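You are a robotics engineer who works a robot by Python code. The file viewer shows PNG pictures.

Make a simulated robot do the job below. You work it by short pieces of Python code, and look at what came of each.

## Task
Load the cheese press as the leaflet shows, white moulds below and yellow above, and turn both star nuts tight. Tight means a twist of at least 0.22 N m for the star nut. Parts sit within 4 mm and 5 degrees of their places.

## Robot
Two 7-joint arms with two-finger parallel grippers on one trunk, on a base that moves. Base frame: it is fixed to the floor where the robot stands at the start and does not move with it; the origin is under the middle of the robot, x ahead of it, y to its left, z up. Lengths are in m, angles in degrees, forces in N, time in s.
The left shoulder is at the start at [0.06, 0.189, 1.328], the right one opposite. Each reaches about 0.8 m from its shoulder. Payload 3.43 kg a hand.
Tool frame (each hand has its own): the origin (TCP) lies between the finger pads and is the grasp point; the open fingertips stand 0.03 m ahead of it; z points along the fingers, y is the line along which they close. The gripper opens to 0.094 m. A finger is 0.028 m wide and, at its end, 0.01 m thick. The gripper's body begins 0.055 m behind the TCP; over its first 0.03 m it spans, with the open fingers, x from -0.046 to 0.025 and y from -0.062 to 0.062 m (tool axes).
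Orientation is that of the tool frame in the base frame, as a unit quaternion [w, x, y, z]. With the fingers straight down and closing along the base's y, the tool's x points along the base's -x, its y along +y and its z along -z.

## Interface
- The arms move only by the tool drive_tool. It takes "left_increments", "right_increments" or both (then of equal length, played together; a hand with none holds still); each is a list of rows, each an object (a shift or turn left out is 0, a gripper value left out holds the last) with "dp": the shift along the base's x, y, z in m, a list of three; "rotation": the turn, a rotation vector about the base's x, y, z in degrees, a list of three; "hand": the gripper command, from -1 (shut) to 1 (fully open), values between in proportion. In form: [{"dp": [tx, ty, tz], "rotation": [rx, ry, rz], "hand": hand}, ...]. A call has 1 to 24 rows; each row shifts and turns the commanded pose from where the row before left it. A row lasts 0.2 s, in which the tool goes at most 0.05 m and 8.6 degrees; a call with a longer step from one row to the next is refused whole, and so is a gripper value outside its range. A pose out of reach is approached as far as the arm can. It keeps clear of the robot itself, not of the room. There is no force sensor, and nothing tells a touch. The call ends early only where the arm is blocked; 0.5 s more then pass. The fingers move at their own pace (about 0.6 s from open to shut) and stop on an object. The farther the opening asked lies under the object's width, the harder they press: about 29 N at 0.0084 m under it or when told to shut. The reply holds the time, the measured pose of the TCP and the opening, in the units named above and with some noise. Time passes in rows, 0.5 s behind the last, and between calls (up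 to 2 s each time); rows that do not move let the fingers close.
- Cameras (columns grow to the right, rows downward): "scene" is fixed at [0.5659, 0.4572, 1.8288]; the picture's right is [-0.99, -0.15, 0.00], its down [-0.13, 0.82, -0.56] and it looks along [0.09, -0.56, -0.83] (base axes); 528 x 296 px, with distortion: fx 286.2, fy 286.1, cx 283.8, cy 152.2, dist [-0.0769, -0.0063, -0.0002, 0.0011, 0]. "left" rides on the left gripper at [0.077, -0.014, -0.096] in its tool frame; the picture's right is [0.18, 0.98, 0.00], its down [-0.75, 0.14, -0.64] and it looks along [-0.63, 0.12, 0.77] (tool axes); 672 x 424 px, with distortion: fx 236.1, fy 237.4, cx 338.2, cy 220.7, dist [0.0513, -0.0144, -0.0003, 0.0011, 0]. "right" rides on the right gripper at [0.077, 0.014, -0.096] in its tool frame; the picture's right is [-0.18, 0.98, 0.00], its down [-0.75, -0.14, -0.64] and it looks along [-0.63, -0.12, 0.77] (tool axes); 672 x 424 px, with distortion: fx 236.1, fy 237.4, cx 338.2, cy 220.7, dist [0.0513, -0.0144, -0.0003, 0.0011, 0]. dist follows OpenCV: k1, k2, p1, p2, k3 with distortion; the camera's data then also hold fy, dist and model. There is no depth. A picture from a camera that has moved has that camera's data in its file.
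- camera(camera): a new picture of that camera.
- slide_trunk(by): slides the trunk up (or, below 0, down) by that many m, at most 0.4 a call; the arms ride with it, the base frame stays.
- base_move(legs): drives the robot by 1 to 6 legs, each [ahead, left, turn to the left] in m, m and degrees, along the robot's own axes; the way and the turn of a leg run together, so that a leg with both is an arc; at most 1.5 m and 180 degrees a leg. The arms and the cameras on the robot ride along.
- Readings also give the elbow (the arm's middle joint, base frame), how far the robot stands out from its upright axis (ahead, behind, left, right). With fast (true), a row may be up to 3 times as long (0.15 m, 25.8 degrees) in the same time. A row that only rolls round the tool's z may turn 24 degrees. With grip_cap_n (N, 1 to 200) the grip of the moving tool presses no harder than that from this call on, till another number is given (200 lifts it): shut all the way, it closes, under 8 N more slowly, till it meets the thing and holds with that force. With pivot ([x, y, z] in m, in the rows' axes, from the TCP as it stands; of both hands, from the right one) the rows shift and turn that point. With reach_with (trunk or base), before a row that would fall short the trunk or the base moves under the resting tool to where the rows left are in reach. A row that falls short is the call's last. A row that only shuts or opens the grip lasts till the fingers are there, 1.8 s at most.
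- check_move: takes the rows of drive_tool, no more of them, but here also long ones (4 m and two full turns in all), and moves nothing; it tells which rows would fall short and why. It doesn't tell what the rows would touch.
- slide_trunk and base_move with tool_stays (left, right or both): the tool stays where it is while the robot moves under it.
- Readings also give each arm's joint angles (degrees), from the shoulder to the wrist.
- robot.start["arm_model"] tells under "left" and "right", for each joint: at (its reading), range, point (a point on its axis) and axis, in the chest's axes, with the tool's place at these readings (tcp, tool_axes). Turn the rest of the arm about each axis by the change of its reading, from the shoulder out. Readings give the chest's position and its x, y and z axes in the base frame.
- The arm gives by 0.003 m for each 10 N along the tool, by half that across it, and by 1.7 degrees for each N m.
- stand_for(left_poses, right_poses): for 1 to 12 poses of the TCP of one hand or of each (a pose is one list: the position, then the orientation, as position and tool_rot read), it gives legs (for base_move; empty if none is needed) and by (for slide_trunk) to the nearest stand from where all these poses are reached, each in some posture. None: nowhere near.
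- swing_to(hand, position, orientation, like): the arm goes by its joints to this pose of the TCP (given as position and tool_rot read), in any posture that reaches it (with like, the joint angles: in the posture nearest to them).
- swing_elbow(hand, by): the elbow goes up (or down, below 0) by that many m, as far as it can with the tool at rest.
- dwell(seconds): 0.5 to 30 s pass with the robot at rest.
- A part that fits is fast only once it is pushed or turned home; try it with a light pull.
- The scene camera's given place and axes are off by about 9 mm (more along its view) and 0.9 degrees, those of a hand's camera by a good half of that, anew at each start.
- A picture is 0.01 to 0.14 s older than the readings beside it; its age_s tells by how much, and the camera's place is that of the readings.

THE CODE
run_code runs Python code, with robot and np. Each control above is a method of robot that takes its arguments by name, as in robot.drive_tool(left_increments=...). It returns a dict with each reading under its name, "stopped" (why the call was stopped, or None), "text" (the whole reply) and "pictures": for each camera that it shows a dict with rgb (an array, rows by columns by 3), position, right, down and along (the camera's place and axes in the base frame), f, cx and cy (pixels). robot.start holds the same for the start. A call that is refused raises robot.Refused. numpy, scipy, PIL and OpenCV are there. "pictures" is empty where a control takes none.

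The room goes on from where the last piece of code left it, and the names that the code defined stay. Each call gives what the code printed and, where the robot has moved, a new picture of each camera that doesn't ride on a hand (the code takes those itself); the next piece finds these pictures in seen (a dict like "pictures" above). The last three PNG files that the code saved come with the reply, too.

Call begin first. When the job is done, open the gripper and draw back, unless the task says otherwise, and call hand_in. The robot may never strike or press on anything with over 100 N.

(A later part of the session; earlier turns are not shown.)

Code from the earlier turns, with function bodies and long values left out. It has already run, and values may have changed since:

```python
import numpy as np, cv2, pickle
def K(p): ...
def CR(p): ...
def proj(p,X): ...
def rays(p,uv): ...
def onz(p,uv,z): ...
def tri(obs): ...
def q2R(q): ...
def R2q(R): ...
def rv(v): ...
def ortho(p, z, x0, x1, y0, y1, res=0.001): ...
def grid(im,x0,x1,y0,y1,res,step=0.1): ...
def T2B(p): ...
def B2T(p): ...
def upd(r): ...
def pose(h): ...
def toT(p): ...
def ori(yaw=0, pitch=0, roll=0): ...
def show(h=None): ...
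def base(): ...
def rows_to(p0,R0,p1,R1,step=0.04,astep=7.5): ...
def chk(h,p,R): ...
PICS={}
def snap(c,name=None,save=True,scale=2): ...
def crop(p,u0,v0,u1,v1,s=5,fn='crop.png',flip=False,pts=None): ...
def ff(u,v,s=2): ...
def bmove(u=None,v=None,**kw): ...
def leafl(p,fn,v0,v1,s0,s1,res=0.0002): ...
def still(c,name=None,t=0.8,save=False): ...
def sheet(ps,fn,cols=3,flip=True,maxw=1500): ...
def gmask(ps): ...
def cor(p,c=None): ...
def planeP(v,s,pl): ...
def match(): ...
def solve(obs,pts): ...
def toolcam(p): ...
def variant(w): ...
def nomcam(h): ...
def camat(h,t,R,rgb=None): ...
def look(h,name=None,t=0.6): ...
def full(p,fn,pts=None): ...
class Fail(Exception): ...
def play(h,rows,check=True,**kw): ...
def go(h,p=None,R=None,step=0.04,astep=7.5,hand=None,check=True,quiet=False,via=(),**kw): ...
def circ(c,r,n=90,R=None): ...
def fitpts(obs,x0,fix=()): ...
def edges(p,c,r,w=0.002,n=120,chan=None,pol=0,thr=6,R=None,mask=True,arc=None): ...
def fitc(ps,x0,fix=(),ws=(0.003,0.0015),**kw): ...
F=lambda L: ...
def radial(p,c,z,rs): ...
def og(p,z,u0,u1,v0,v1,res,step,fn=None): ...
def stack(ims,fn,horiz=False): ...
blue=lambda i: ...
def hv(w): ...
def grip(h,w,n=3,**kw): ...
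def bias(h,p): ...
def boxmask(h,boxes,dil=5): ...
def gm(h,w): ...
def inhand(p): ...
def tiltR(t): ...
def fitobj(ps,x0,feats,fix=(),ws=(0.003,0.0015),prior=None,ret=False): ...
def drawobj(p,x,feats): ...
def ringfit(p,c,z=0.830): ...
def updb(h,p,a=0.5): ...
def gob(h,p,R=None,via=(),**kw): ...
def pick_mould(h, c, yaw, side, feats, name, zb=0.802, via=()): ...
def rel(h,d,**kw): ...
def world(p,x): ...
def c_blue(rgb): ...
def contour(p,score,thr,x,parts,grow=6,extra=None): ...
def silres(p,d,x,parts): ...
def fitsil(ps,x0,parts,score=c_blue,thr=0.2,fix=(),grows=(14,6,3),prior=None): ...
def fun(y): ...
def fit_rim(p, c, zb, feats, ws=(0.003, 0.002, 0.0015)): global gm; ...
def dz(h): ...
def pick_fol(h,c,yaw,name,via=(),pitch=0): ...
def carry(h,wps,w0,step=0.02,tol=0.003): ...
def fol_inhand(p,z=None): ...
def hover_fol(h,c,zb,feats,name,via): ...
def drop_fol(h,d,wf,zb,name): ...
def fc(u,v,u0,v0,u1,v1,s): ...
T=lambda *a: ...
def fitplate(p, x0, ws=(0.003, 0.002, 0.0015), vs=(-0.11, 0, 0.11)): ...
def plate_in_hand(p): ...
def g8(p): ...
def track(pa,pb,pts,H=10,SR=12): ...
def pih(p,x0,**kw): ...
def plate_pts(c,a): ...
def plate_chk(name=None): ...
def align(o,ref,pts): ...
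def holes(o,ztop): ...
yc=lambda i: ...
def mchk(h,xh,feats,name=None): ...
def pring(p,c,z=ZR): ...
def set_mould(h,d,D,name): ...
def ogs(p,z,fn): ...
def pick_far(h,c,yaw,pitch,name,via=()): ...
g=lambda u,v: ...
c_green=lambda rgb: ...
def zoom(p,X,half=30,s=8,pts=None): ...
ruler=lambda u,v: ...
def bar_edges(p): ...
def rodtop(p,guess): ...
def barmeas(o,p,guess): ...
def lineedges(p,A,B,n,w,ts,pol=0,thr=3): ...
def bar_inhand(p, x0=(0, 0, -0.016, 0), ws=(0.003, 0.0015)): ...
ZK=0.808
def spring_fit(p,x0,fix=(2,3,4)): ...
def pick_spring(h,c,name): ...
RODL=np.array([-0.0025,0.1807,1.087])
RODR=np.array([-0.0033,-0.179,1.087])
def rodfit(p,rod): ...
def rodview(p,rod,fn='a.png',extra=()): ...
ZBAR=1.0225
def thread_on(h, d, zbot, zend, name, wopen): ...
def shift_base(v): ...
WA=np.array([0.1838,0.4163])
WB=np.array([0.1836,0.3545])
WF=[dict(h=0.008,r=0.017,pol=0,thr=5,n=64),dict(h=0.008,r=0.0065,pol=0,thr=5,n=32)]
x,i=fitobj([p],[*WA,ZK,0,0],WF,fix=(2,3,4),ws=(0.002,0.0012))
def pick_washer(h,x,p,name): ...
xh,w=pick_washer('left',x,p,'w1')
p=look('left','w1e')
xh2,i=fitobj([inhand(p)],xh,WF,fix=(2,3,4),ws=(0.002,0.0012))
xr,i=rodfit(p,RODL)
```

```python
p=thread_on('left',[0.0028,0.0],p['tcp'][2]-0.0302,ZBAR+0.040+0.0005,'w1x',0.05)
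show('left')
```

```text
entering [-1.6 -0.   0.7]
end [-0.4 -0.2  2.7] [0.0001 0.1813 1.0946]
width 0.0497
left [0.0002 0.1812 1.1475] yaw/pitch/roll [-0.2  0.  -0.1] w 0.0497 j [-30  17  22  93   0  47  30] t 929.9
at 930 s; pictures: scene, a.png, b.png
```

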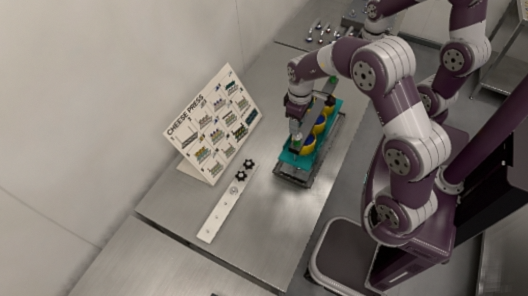

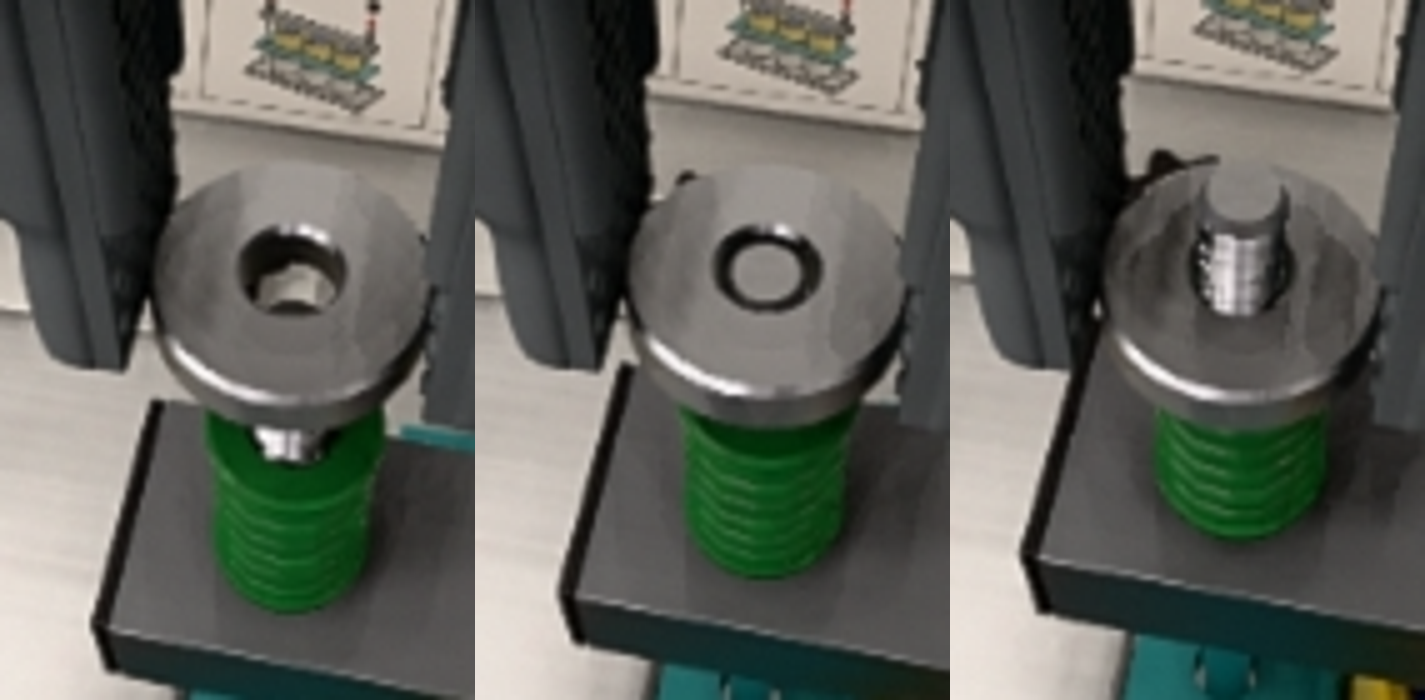

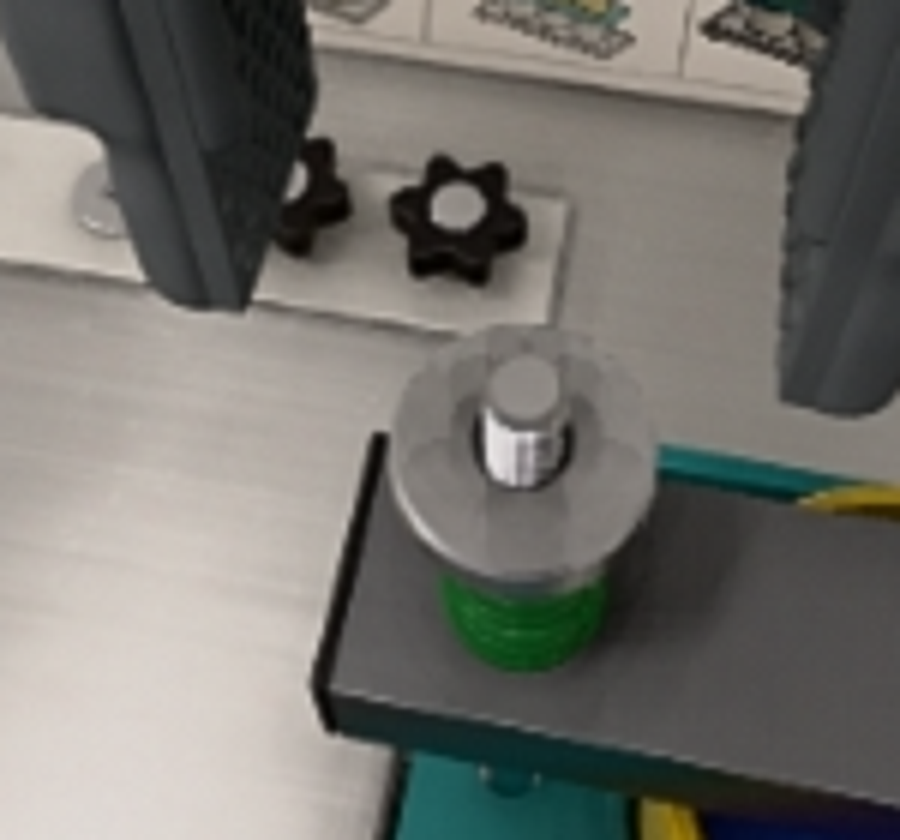

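```python
gob('left',[WB[0],WB[1],0.885],ori(0,0),via=[([0.01,0.28,1.16],ori(0,0)),([0.07,0.37,1.05],ori(0,0)),([WB[0]-0.03,WB[1],0.95],ori(0,0))],hand=hv(0.044))
p=look('left','w2a'); updb('left',p,0.8)
x,i=fitobj([p],[*WB,ZK,0,0],WF,fix=(2,3,4),ws=(0.002,0.0012)); print(i)
crop(p,230,60,450,260,5,'b.png',flip=True,pts=drawobj(p,x,WF))
```

```text
left [0.1848 0.3551 0.886 ] yaw/pitch/roll [-0.2 -0.1 -0.1] w 0.0438 j [-2 76 14 45  0 45  3] t 933.1
   err mm [0.7 0.4 1.3] deg 0.2
c [183.9 354.6 808. ] tilt [0. 0.] rms 0.73px n [59, 29]
at 934 s; pictures: scene, b.png
```

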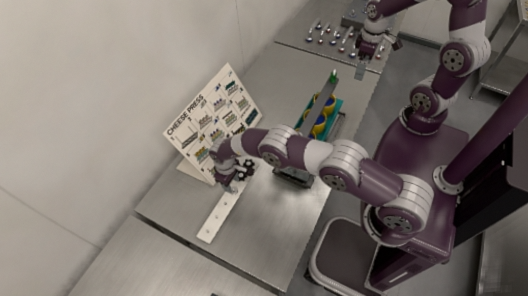

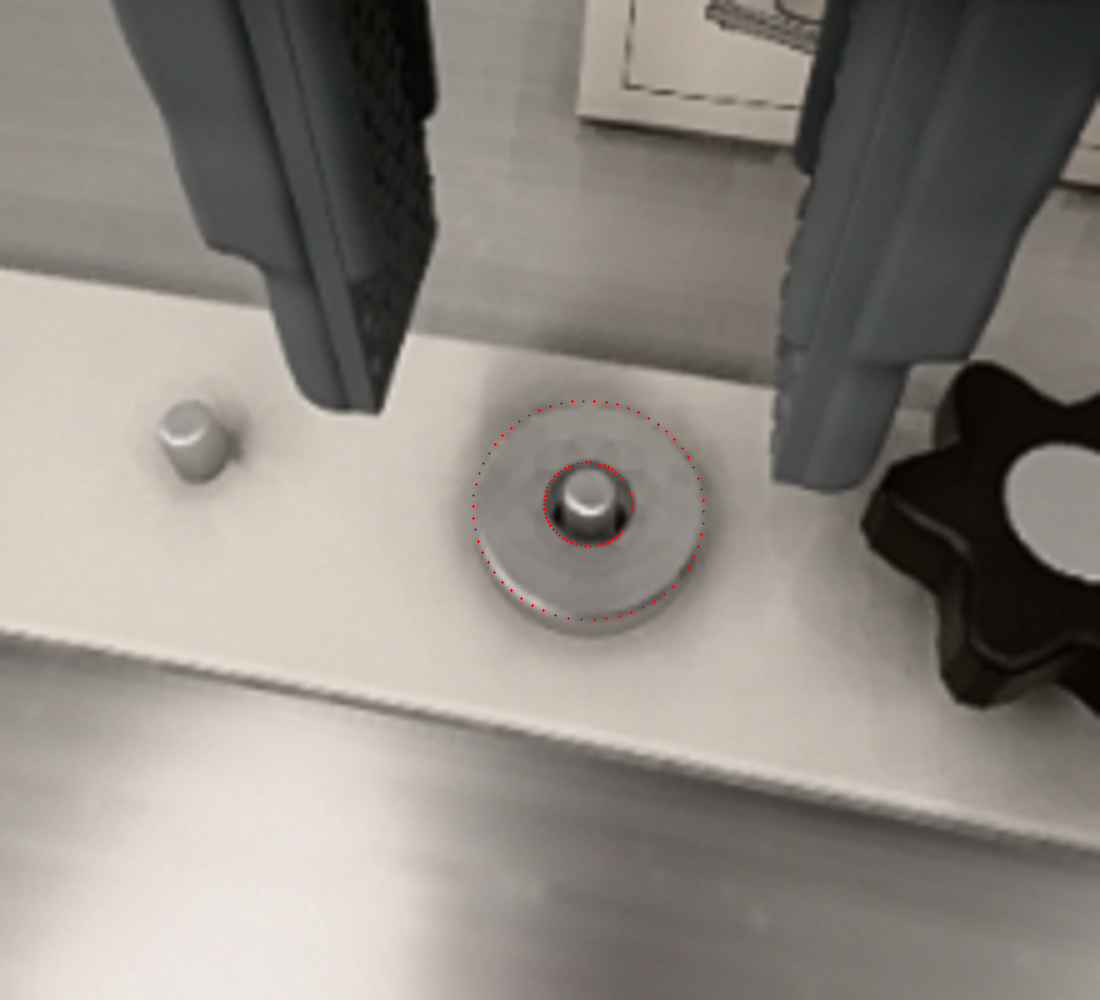

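```python
gob('left',[WB[0],WB[1],0.885],ori(-90,0),hand=hv(0.048))
p=look('left','w2a2'); updb('left',p,0.8)
x,i=fitobj([p],[*WB,ZK,0,0],WF,fix=(2,3,4),ws=(0.002,0.0012)); print(i)
crop(p,230,60,450,300,4,'b.png',flip=True,pts=drawobj(p,x,WF))
assert np.linalg.norm(x[:2]-WB)<0.003
xh,w=pick_washer('left',x,p,'w2')
```

```text
left [0.1834 0.3562 0.8843] yaw/pitch/roll [-90.2  -0.   -0.3] w 0.0478 j [ -2  76  14  46   0  44 -87] t 936.5
   err mm [0.2 2.  0.6] deg 0.3
c [183.5 355.2 808. ] tilt [0. 0.] rms 0.63px n [64, 30]
c [182.7 354.1 808. ] tilt [0. 0.] rms 0.66px n [64, 32] [0.1818 0.3536 0.849 ]
   rel. err mm [ 1.6  0.8 -0.6] z 0.8382
width 0.0386
width 0.0332
[0.1843 0.3557 0.8389]
   rel. err mm [ 1.1 -1.4 -0.7] z 0.8681
c [  1.6   0.  -30.9] tilt [0. 0.] rms 0.55px n [35, 32]
c [  1.6  -0.1 -30.9] tilt [0. 0.] rms 0.54px n [26, 32] 0.0332
at 945 s; pictures: scene, b.png, a.png
```

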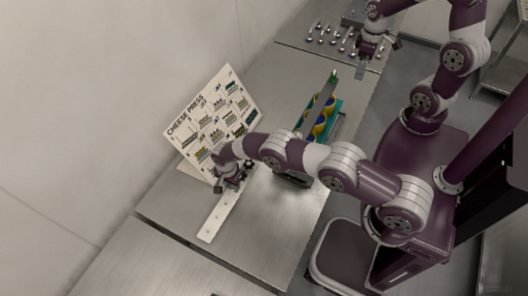

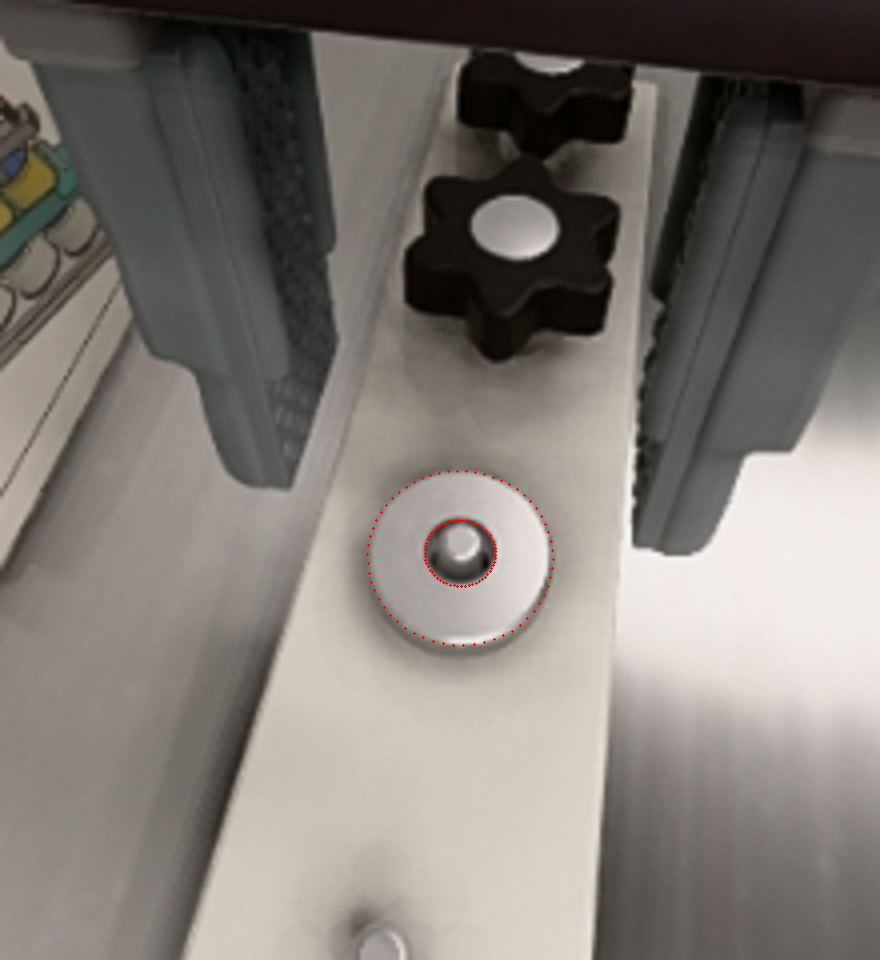

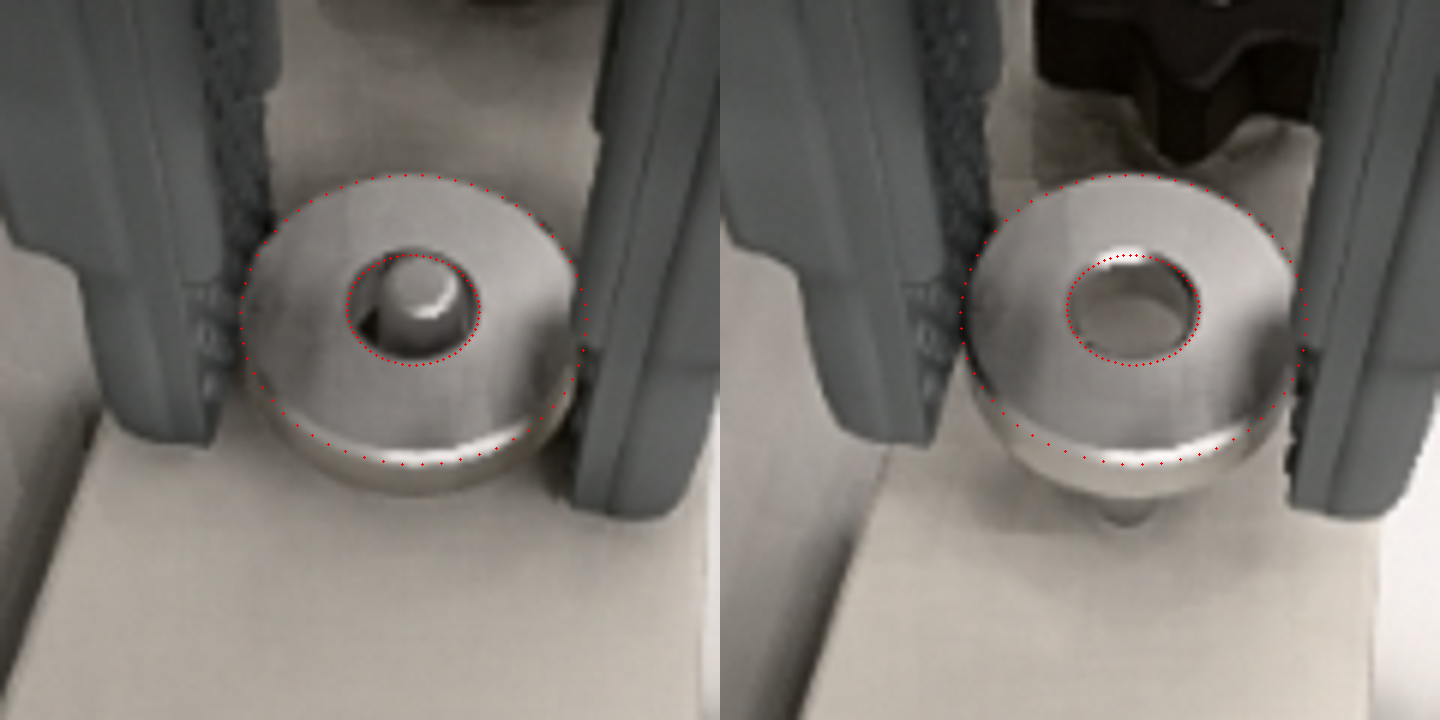

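```python
carry('left',[([0.17,0.356,0.93],ori(-90,0)),([0.07,0.38,1.05],ori(0,0)),([0.01,0.28,1.17],ori(0,0)),([-0.003,0.125,1.17],ori(0,0))],w)
shift_base(-0.10); show()
carry('left',[([RODR[0],RODR[1],1.168],ori(0,0))],w)
p=look('left','w2e'); updb('left',p,0.8); show('left')
xh2,i=fitobj([inhand(p)],xh,WF,fix=(2,3,4),ws=(0.002,0.0012)); print('washer',i)
xr,i=rodfit(p,RODR); print('rod',i); print('tcp',p['tcp'],'washer world',world(p,xh2))
stack([rodview(p,xr[:3],None),crop(p,280,130,400,250,8,None,flip=True,pts=drawobj(inhand(p),xh2,WF))],'a.png',True)
```

```text
carried, width 0.0332
base [-0.3934 -0.1008 -0.8   ]
left [ 0.0098 -0.1633  1.1684] yaw/pitch/roll [0.2 0.1 0. ] w 0.0332 j [-36  20  20  86   0  54  37] t 955.9
right [-0.1019 -0.4195  1.1911] yaw/pitch/roll [ 0.8 -0.   0.2] w 0.0942 j [ 29  -6  18 122   0  45 -30] t 955.9
carried, width 0.0332
left [-0.0039 -0.1794  1.1687] yaw/pitch/roll [0.2 0.1 0. ] w 0.0332 j [-39  20  20  86   0  54  40] t 957.3
washer c [  1.6   0.2 -30.9] tilt [0. 0.] rms 0.81px n [41, 31]
rod c [  -3.6 -179.4 1087. ] tilt [0. 0.] rms 0.76px n [44]
tcp [-0.0049 -0.1794  1.1692] washer world [-0.0033 -0.1791  1.1383]
at 957 s; pictures: scene, a.png
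```

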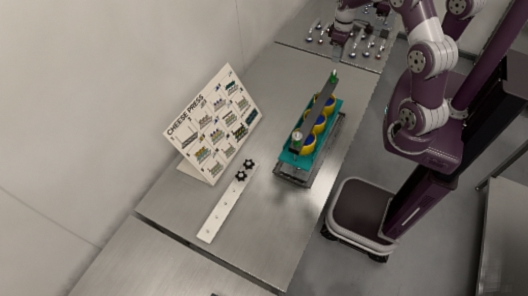

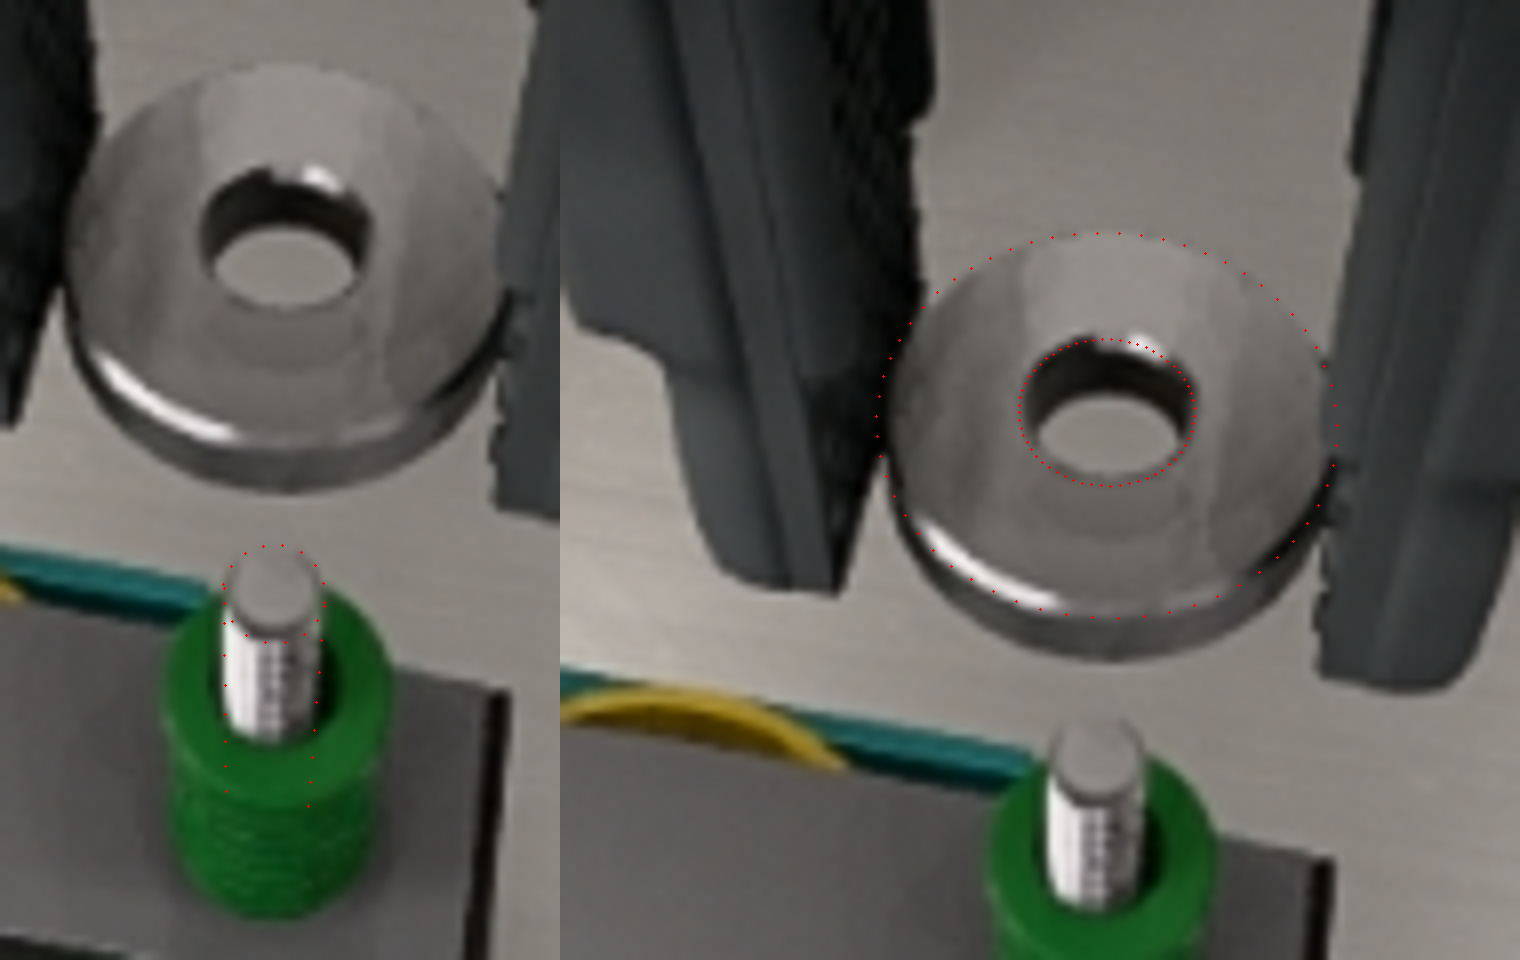

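```python
p=thread_on('left',[-0.0004,-0.0002],p['tcp'][2]-0.0309,ZBAR+0.040+0.0010,'w2x',0.05)
show('left')
xw,i=fitobj([p],[*RODR[:2],1.0625,0,0],WF,fix=(3,4),ws=(0.002,0.0012)); print(i)
xr,i=rodfit(p,RODR); print('rod',i)
```

```text
entering [ 0.2  1.3 -0.9]
end [-0.1 -0.  -0. ] [-0.0059 -0.1797  1.0939]
width 0.0497
left [-0.0043 -0.1818  1.1501] yaw/pitch/roll [ 0.2 -0.   0.1] w 0.0497 j [-39  22  21  86   0  51  40] t 966.2
c [  -3.5 -180.5 1064.1] tilt [0. 0.] rms 0.51px n [61, 20]
rod c [  -2.8 -179.8 1087. ] tilt [0. 0.] rms 0.70px n [48]
at 966 s; pictures: scene, a.png, b.png
```

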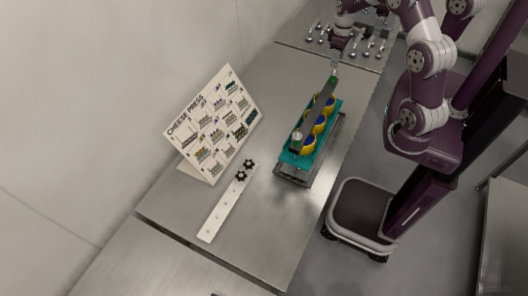

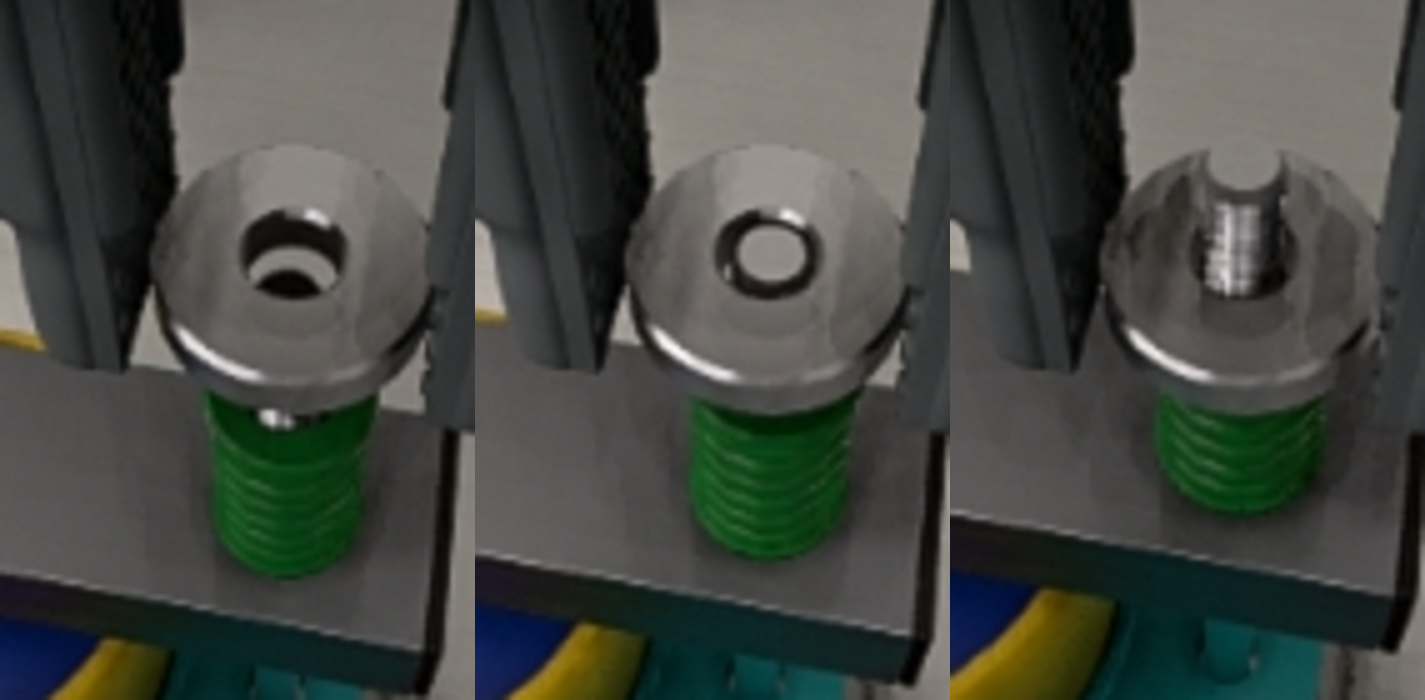

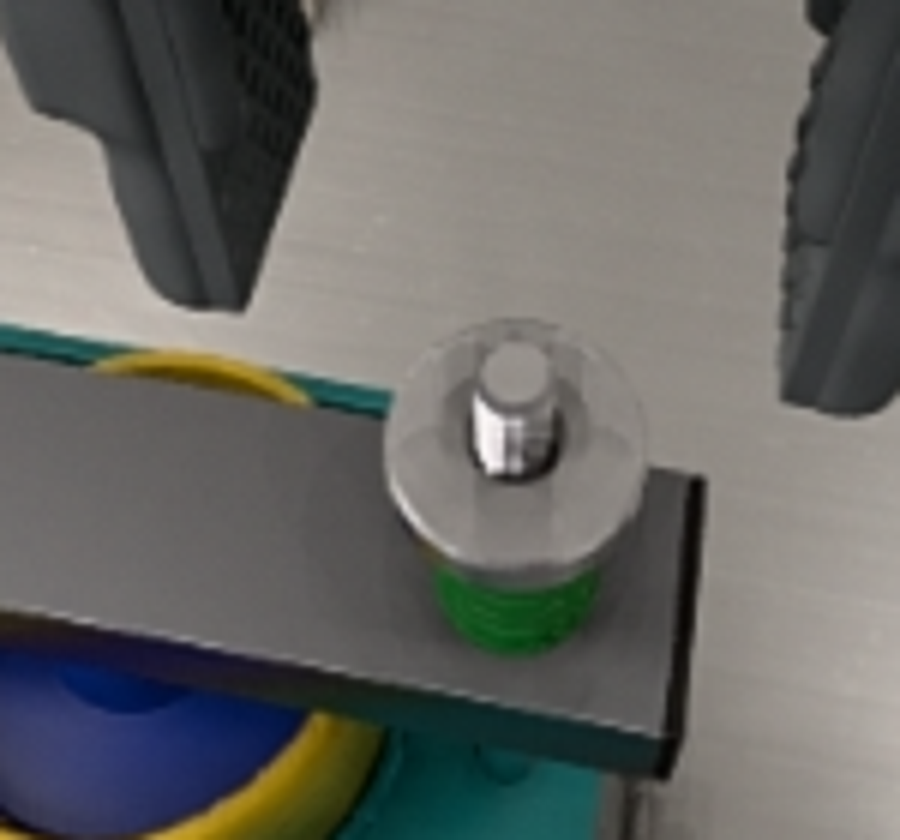

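```python
rel('left',[0,0,0.02],quiet=True)
shift_base(0.20)
gob('left',[0.17,0.20,1.0],ori(0,0),via=[([0.01,0.28,1.17],ori(0,0)),([0.12,0.30,1.10],ori(0,0)),([0.16,0.28,1.02],ori(0,0))],hand=hv(0.094)) if False else None
gob('left',[0.16,0.28,0.97],ori(0,0),via=[([0.01,0.28,1.17],ori(0,0)),([0.08,0.33,1.09],ori(0,0))],hand=hv(0.094))
p=look('left','n0'); updb('left',p,0.8)
crop(p,200,150,560,424,4,'a.png',flip=True)
```

```text
base [-0.3994  0.2018 -1.1   ]
left [0.1613 0.2779 0.9713] yaw/pitch/roll [-0.  -0.4  0.3] w 0.0941 j [-12  57  20  59   0  44  13] t 972.1
   err mm [ 1.3 -2.1  1.3] deg 0.5
at 973 s; pictures: scene, a.png
```

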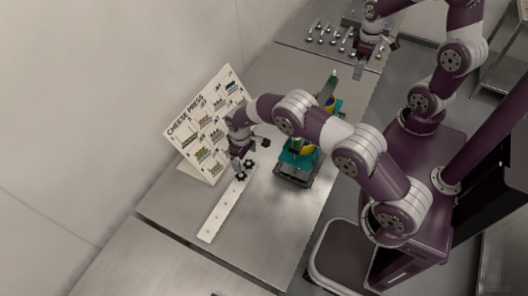

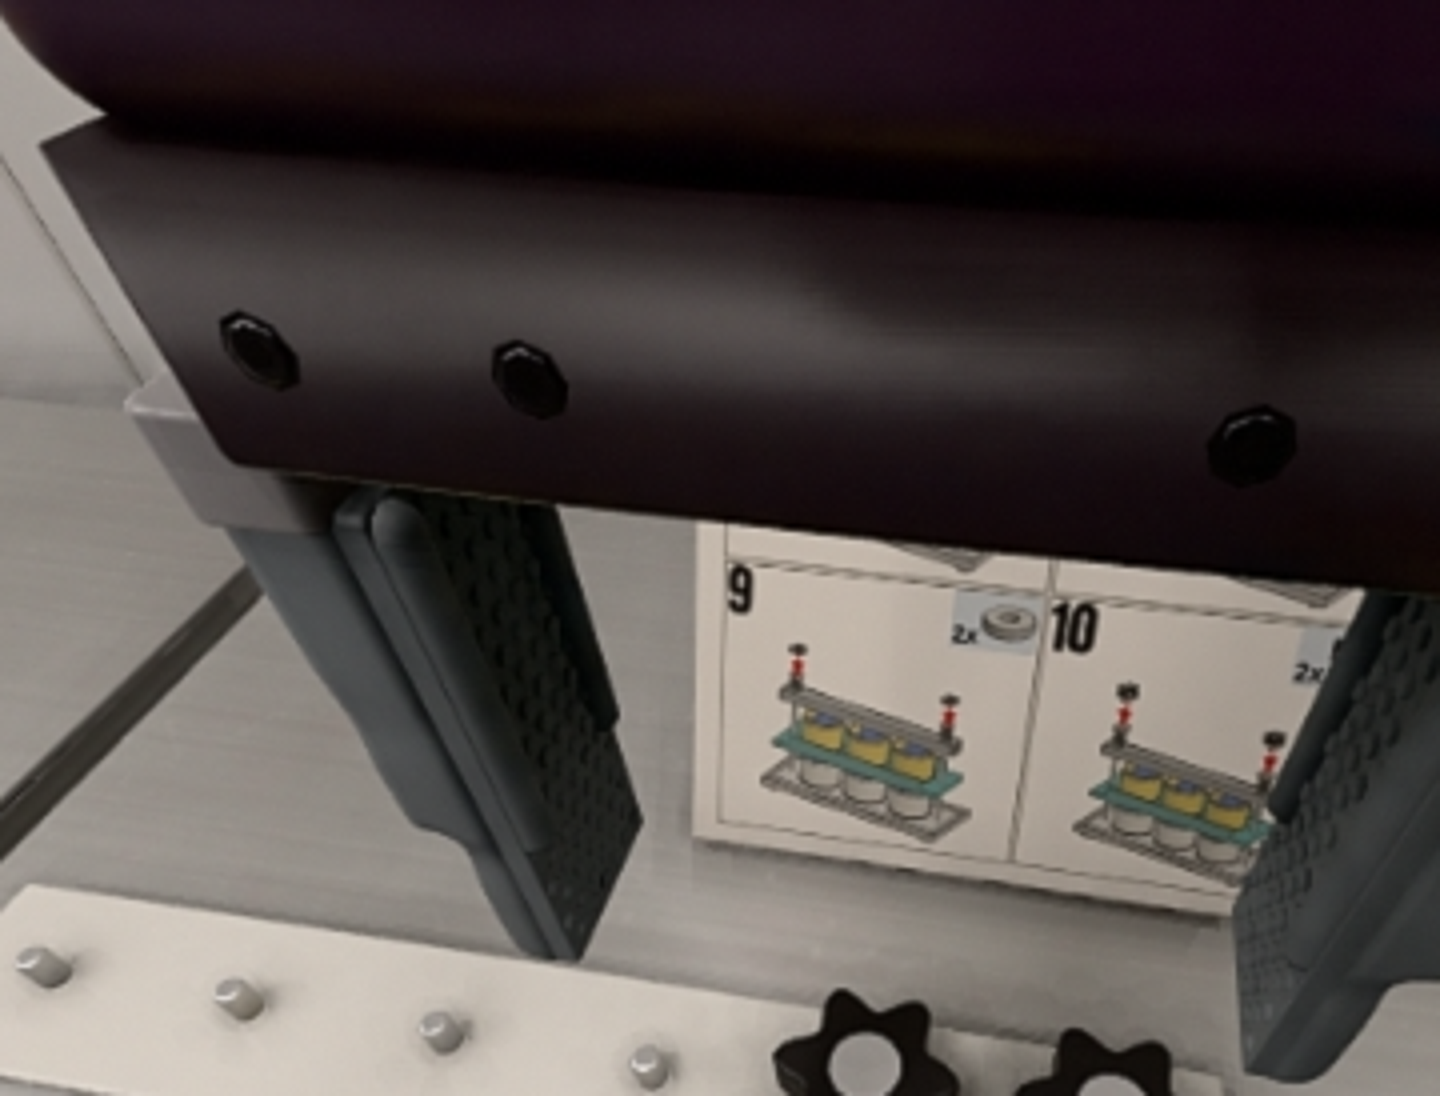

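```python
print([k for k in PICS][:40])
gob('left',[0.19,0.17,0.97],ori(0,0),via=[([0.19,0.28,0.97],ori(0,0))]) if False else None
full(p,'b.png')
crop(p,0,150,330,424,4,'a.png',flip=True)
```

```text
['lf1', 'g1', 'g2', 'lf2', 'lf3', 'lf4', 'cL0', 'cL1', 'cL2', 'cL3', 'cL4', 'cL5', 'cL6', 'cL7', 'cL8', 'cR0', 'cR1', 'cR2', 'cR3', 'cR4', 'cR5', 'cR6', 'cR7', 'cR8', 's1', 's2', 's3', 's5', 's6', 's7', 'p1', 'p2', 'p3', 'w2a', 'w2b', 'w2c', 'w2d', 'w2e', 'w2f', 'w2g']
at 973 s; pictures: b.png, a.png
```

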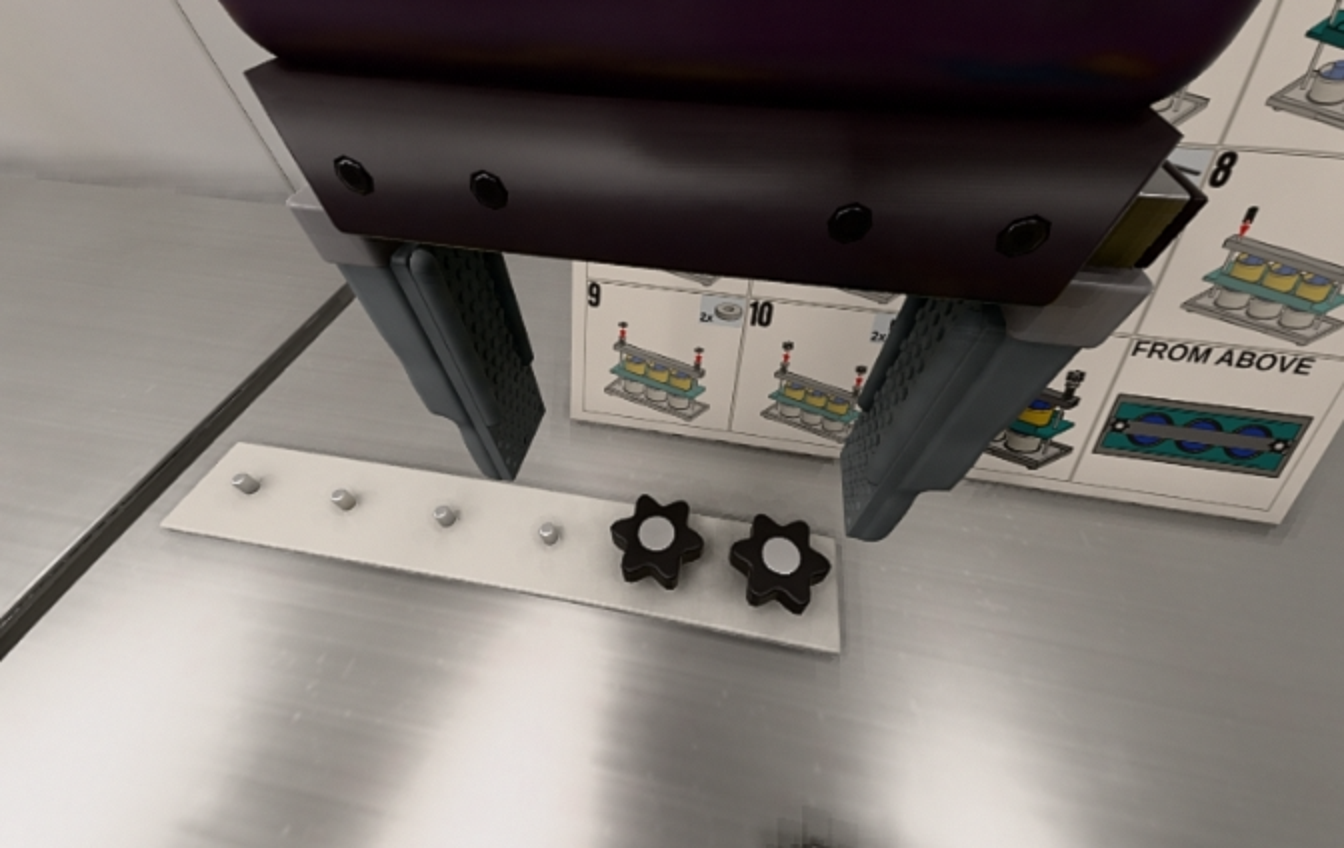

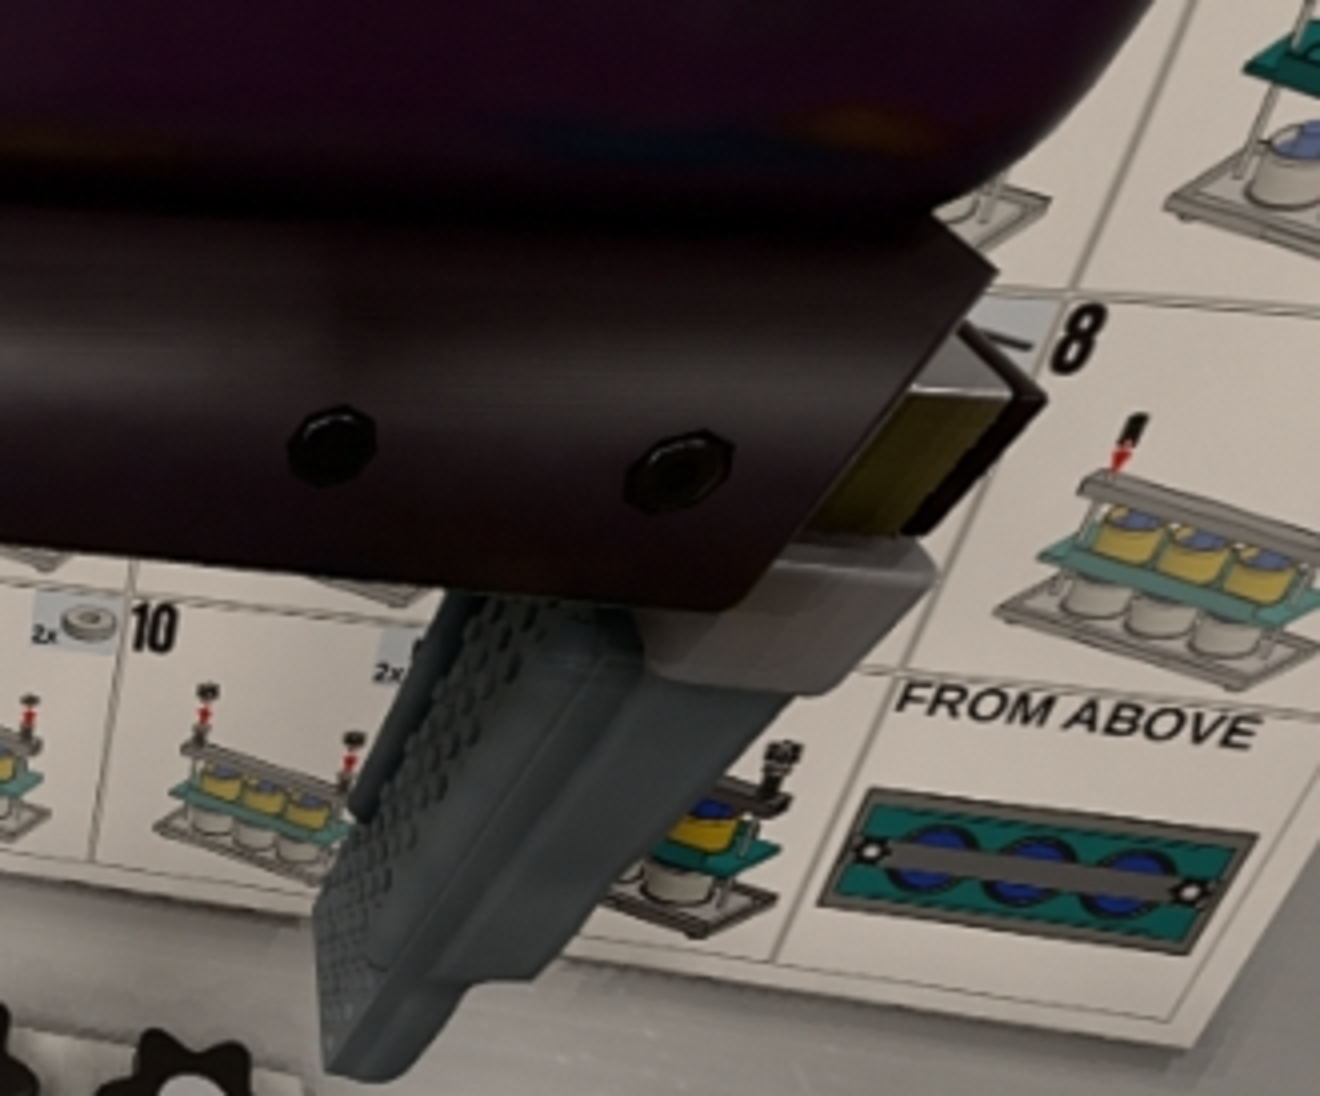

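```python
NA=np.array([0.183,0.2926]); NB=np.array([0.183,0.2307])
gob('left',[NA[0],NA[1],0.895],ori(-90,0),via=[([NA[0]-0.005,NA[1],0.94],ori(-90,0))],hand=hv(0.056))
p=look('left','n1a'); updb('left',p,0.8)
CAPF=[dict(h=0.031,r=0.0091,pol=0,thr=15,n=48)]
x,i=fitobj([p],[*NA,ZK,0,0],CAPF,fix=(2,3,4),ws=(0.003,0.0015)); print(i)
og(p,0.8385,NA[0]-0.035,NA[0]+0.035,NA[1]-0.035,NA[1]+0.035,0.00008,0.01,'b.png')
crop(p,270,100,410,270,6,'a.png',flip=True,pts=drawobj(p,x,CAPF))
```

```text
left [0.1832 0.2931 0.896 ] yaw/pitch/roll [-90.   -0.1  -0.1] w 0.0561 j [-10  75  15  45   0  46 -80] t 976.0
   err mm [ 0.4 -1.2  2. ] deg 0.1
c [183.1 292.7 808. ] tilt [0. 0.] rms 0.20px n [48]
at 977 s; pictures: scene, b.png, a.png
```

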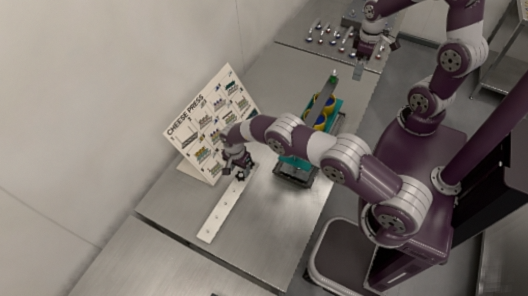

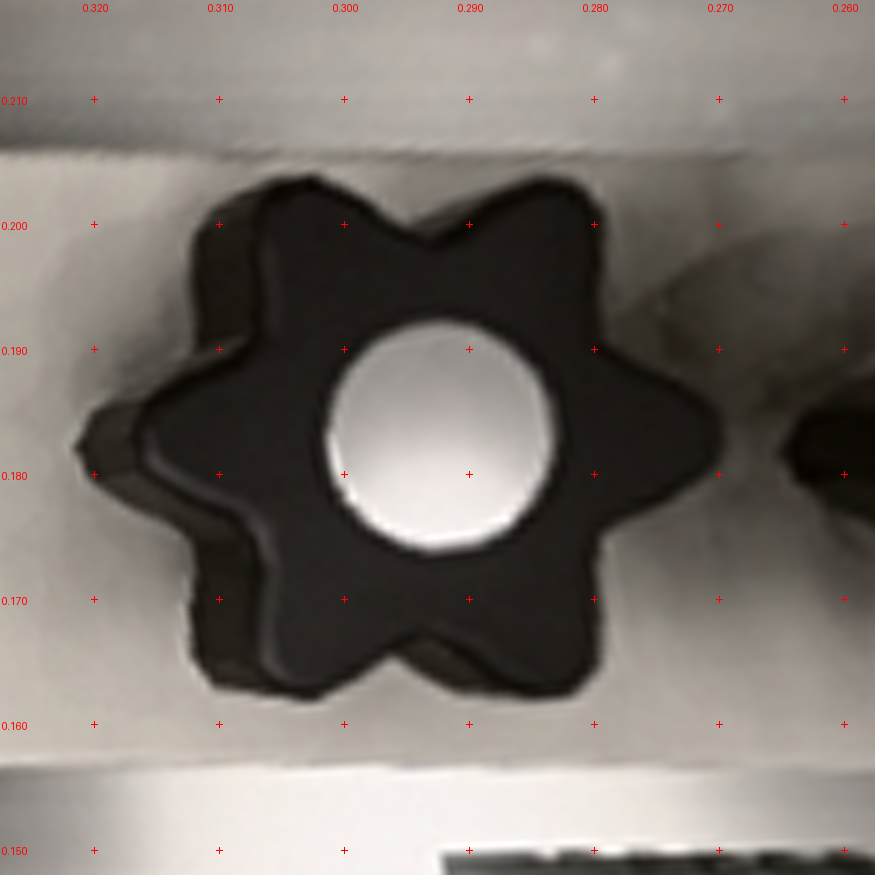

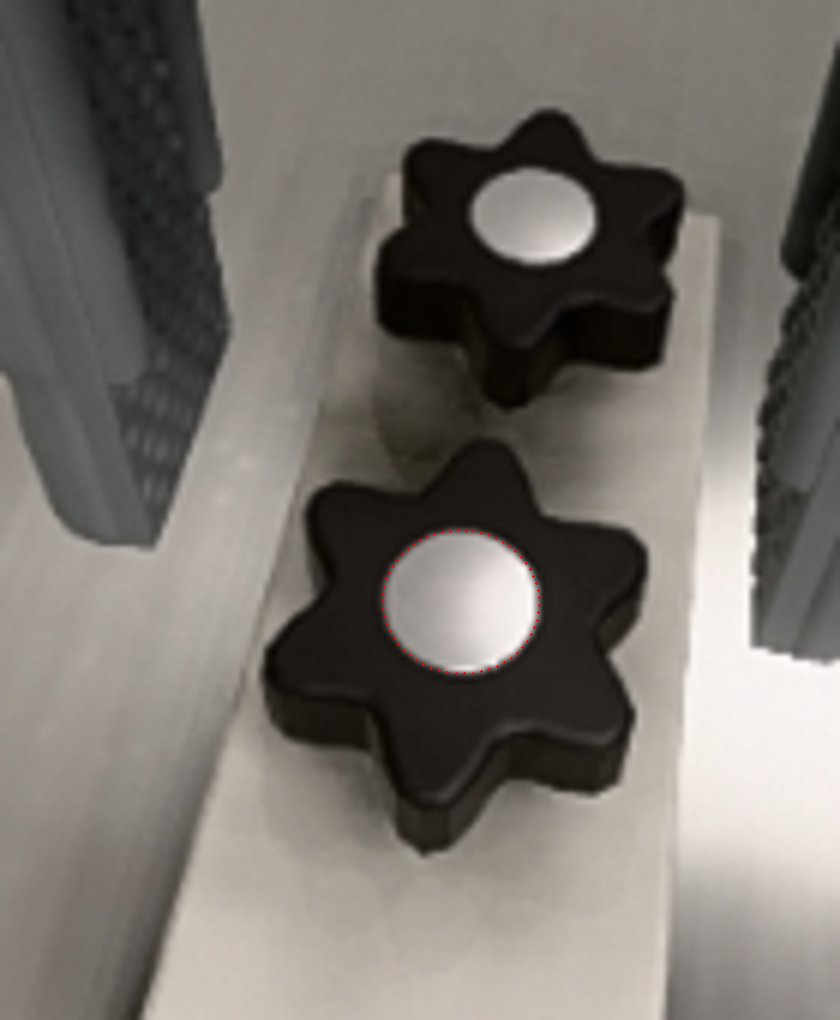

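```python
def pick_nut(h,x,p,name):
    rel(h,[*(x[:2]-p['tcp'][:2]),0.872-p['tcp'][2]],step=0.01,quiet=True)
    q=look(h,name+'b'); updb(h,q,0.8); x2,i=fitobj([q],x,CAPF,fix=(2,3,4),ws=(0.002,0.0012)); print(i,q['tcp'])
    rel(h,[*((x2[:2]+x[:2])/2-q['tcp'][:2]),0.843-q['tcp'][2]],step=0.006,quiet=True); dz(h)
    grip(h,0.047,1); w=grip(h,0,3); assert 0.035<w<0.045
    p0=look(h,name+'c'); print(p0['tcp'])
    rel(h,[0,0,0.004],step=0.002,quiet=True); e=dz(h)
    if pose(h)[0][2]<p0['tcp'][2]+0.002: raise Fail('not free')
    rel(h,[0,0,0.026],step=0.005,quiet=True); dz(h)
    p1=look(h,name+'d'); x0=[0,0,ZK-p0['tcp'][2],0,0]
    xa,i=fitobj([inhand(p0)],x0,CAPF,fix=(2,3,4),ws=(0.003,0.0012)); print(i)
    xh,i=fitobj([inhand(p1)],x0,CAPF,fix=(2,3,4),ws=(0.003,0.0012)); print(i,p1['w'])
    stack([crop(q,270,130,410,280,5,None,flip=True,pts=drawobj(inhand(q),xh,CAPF)) for q in(p0,p1)],'a.png',True); return xh,w
xh,w=pick_nut('left',x,p,'n1')
```

```text
c [183.5 293.1 808. ] tilt [0. 0.] rms 0.23px n [48] [0.1834 0.2934 0.871 ]
   rel. err mm [-0.6  0.1 -2.4] z 0.8408
width 0.0473
width 0.0465
Traceback (most recent call last):
  File "code143", line 14, in <module>
    xh,w=pick_nut('left',x,p,'n1')
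         ~~~~~~~~^^^^^^^^^^^^^^^^^
  File "code143", line 5, in pick_nut
    grip(h,0.047,1); w=grip(h,0,3); assert 0.035<w<0.045
                                           ^^^^^^^^^^^^^
AssertionError
at 982 s; pictures: scene
```

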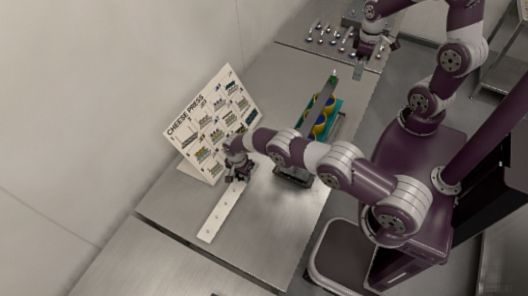

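```python
p0=look('left','n1c'); show('left')
xa,i=fitobj([inhand(p0)],[0,0,ZK-p0['tcp'][2],0,0],CAPF,fix=(2,3,4),ws=(0.003,0.0012)); print(i)
crop(p0,260,120,420,290,7,'a.png',flip=True)
og(p0,0.8385,NA[0]-0.035,NA[0]+0.035,NA[1]-0.035,NA[1]+0.035,0.00008,0.01,'b.png')
```

```text
left [0.1829 0.2911 0.8416] yaw/pitch/roll [-90.    0.1  -0.1] w 0.0465 j [-10  87  11  36   0  46 -80] t 982.1
c [ -0.6  -0.1 -33.6] tilt [0. 0.] rms 0.30px n [48]
at 982 s; pictures: scene, a.png, b.png
```

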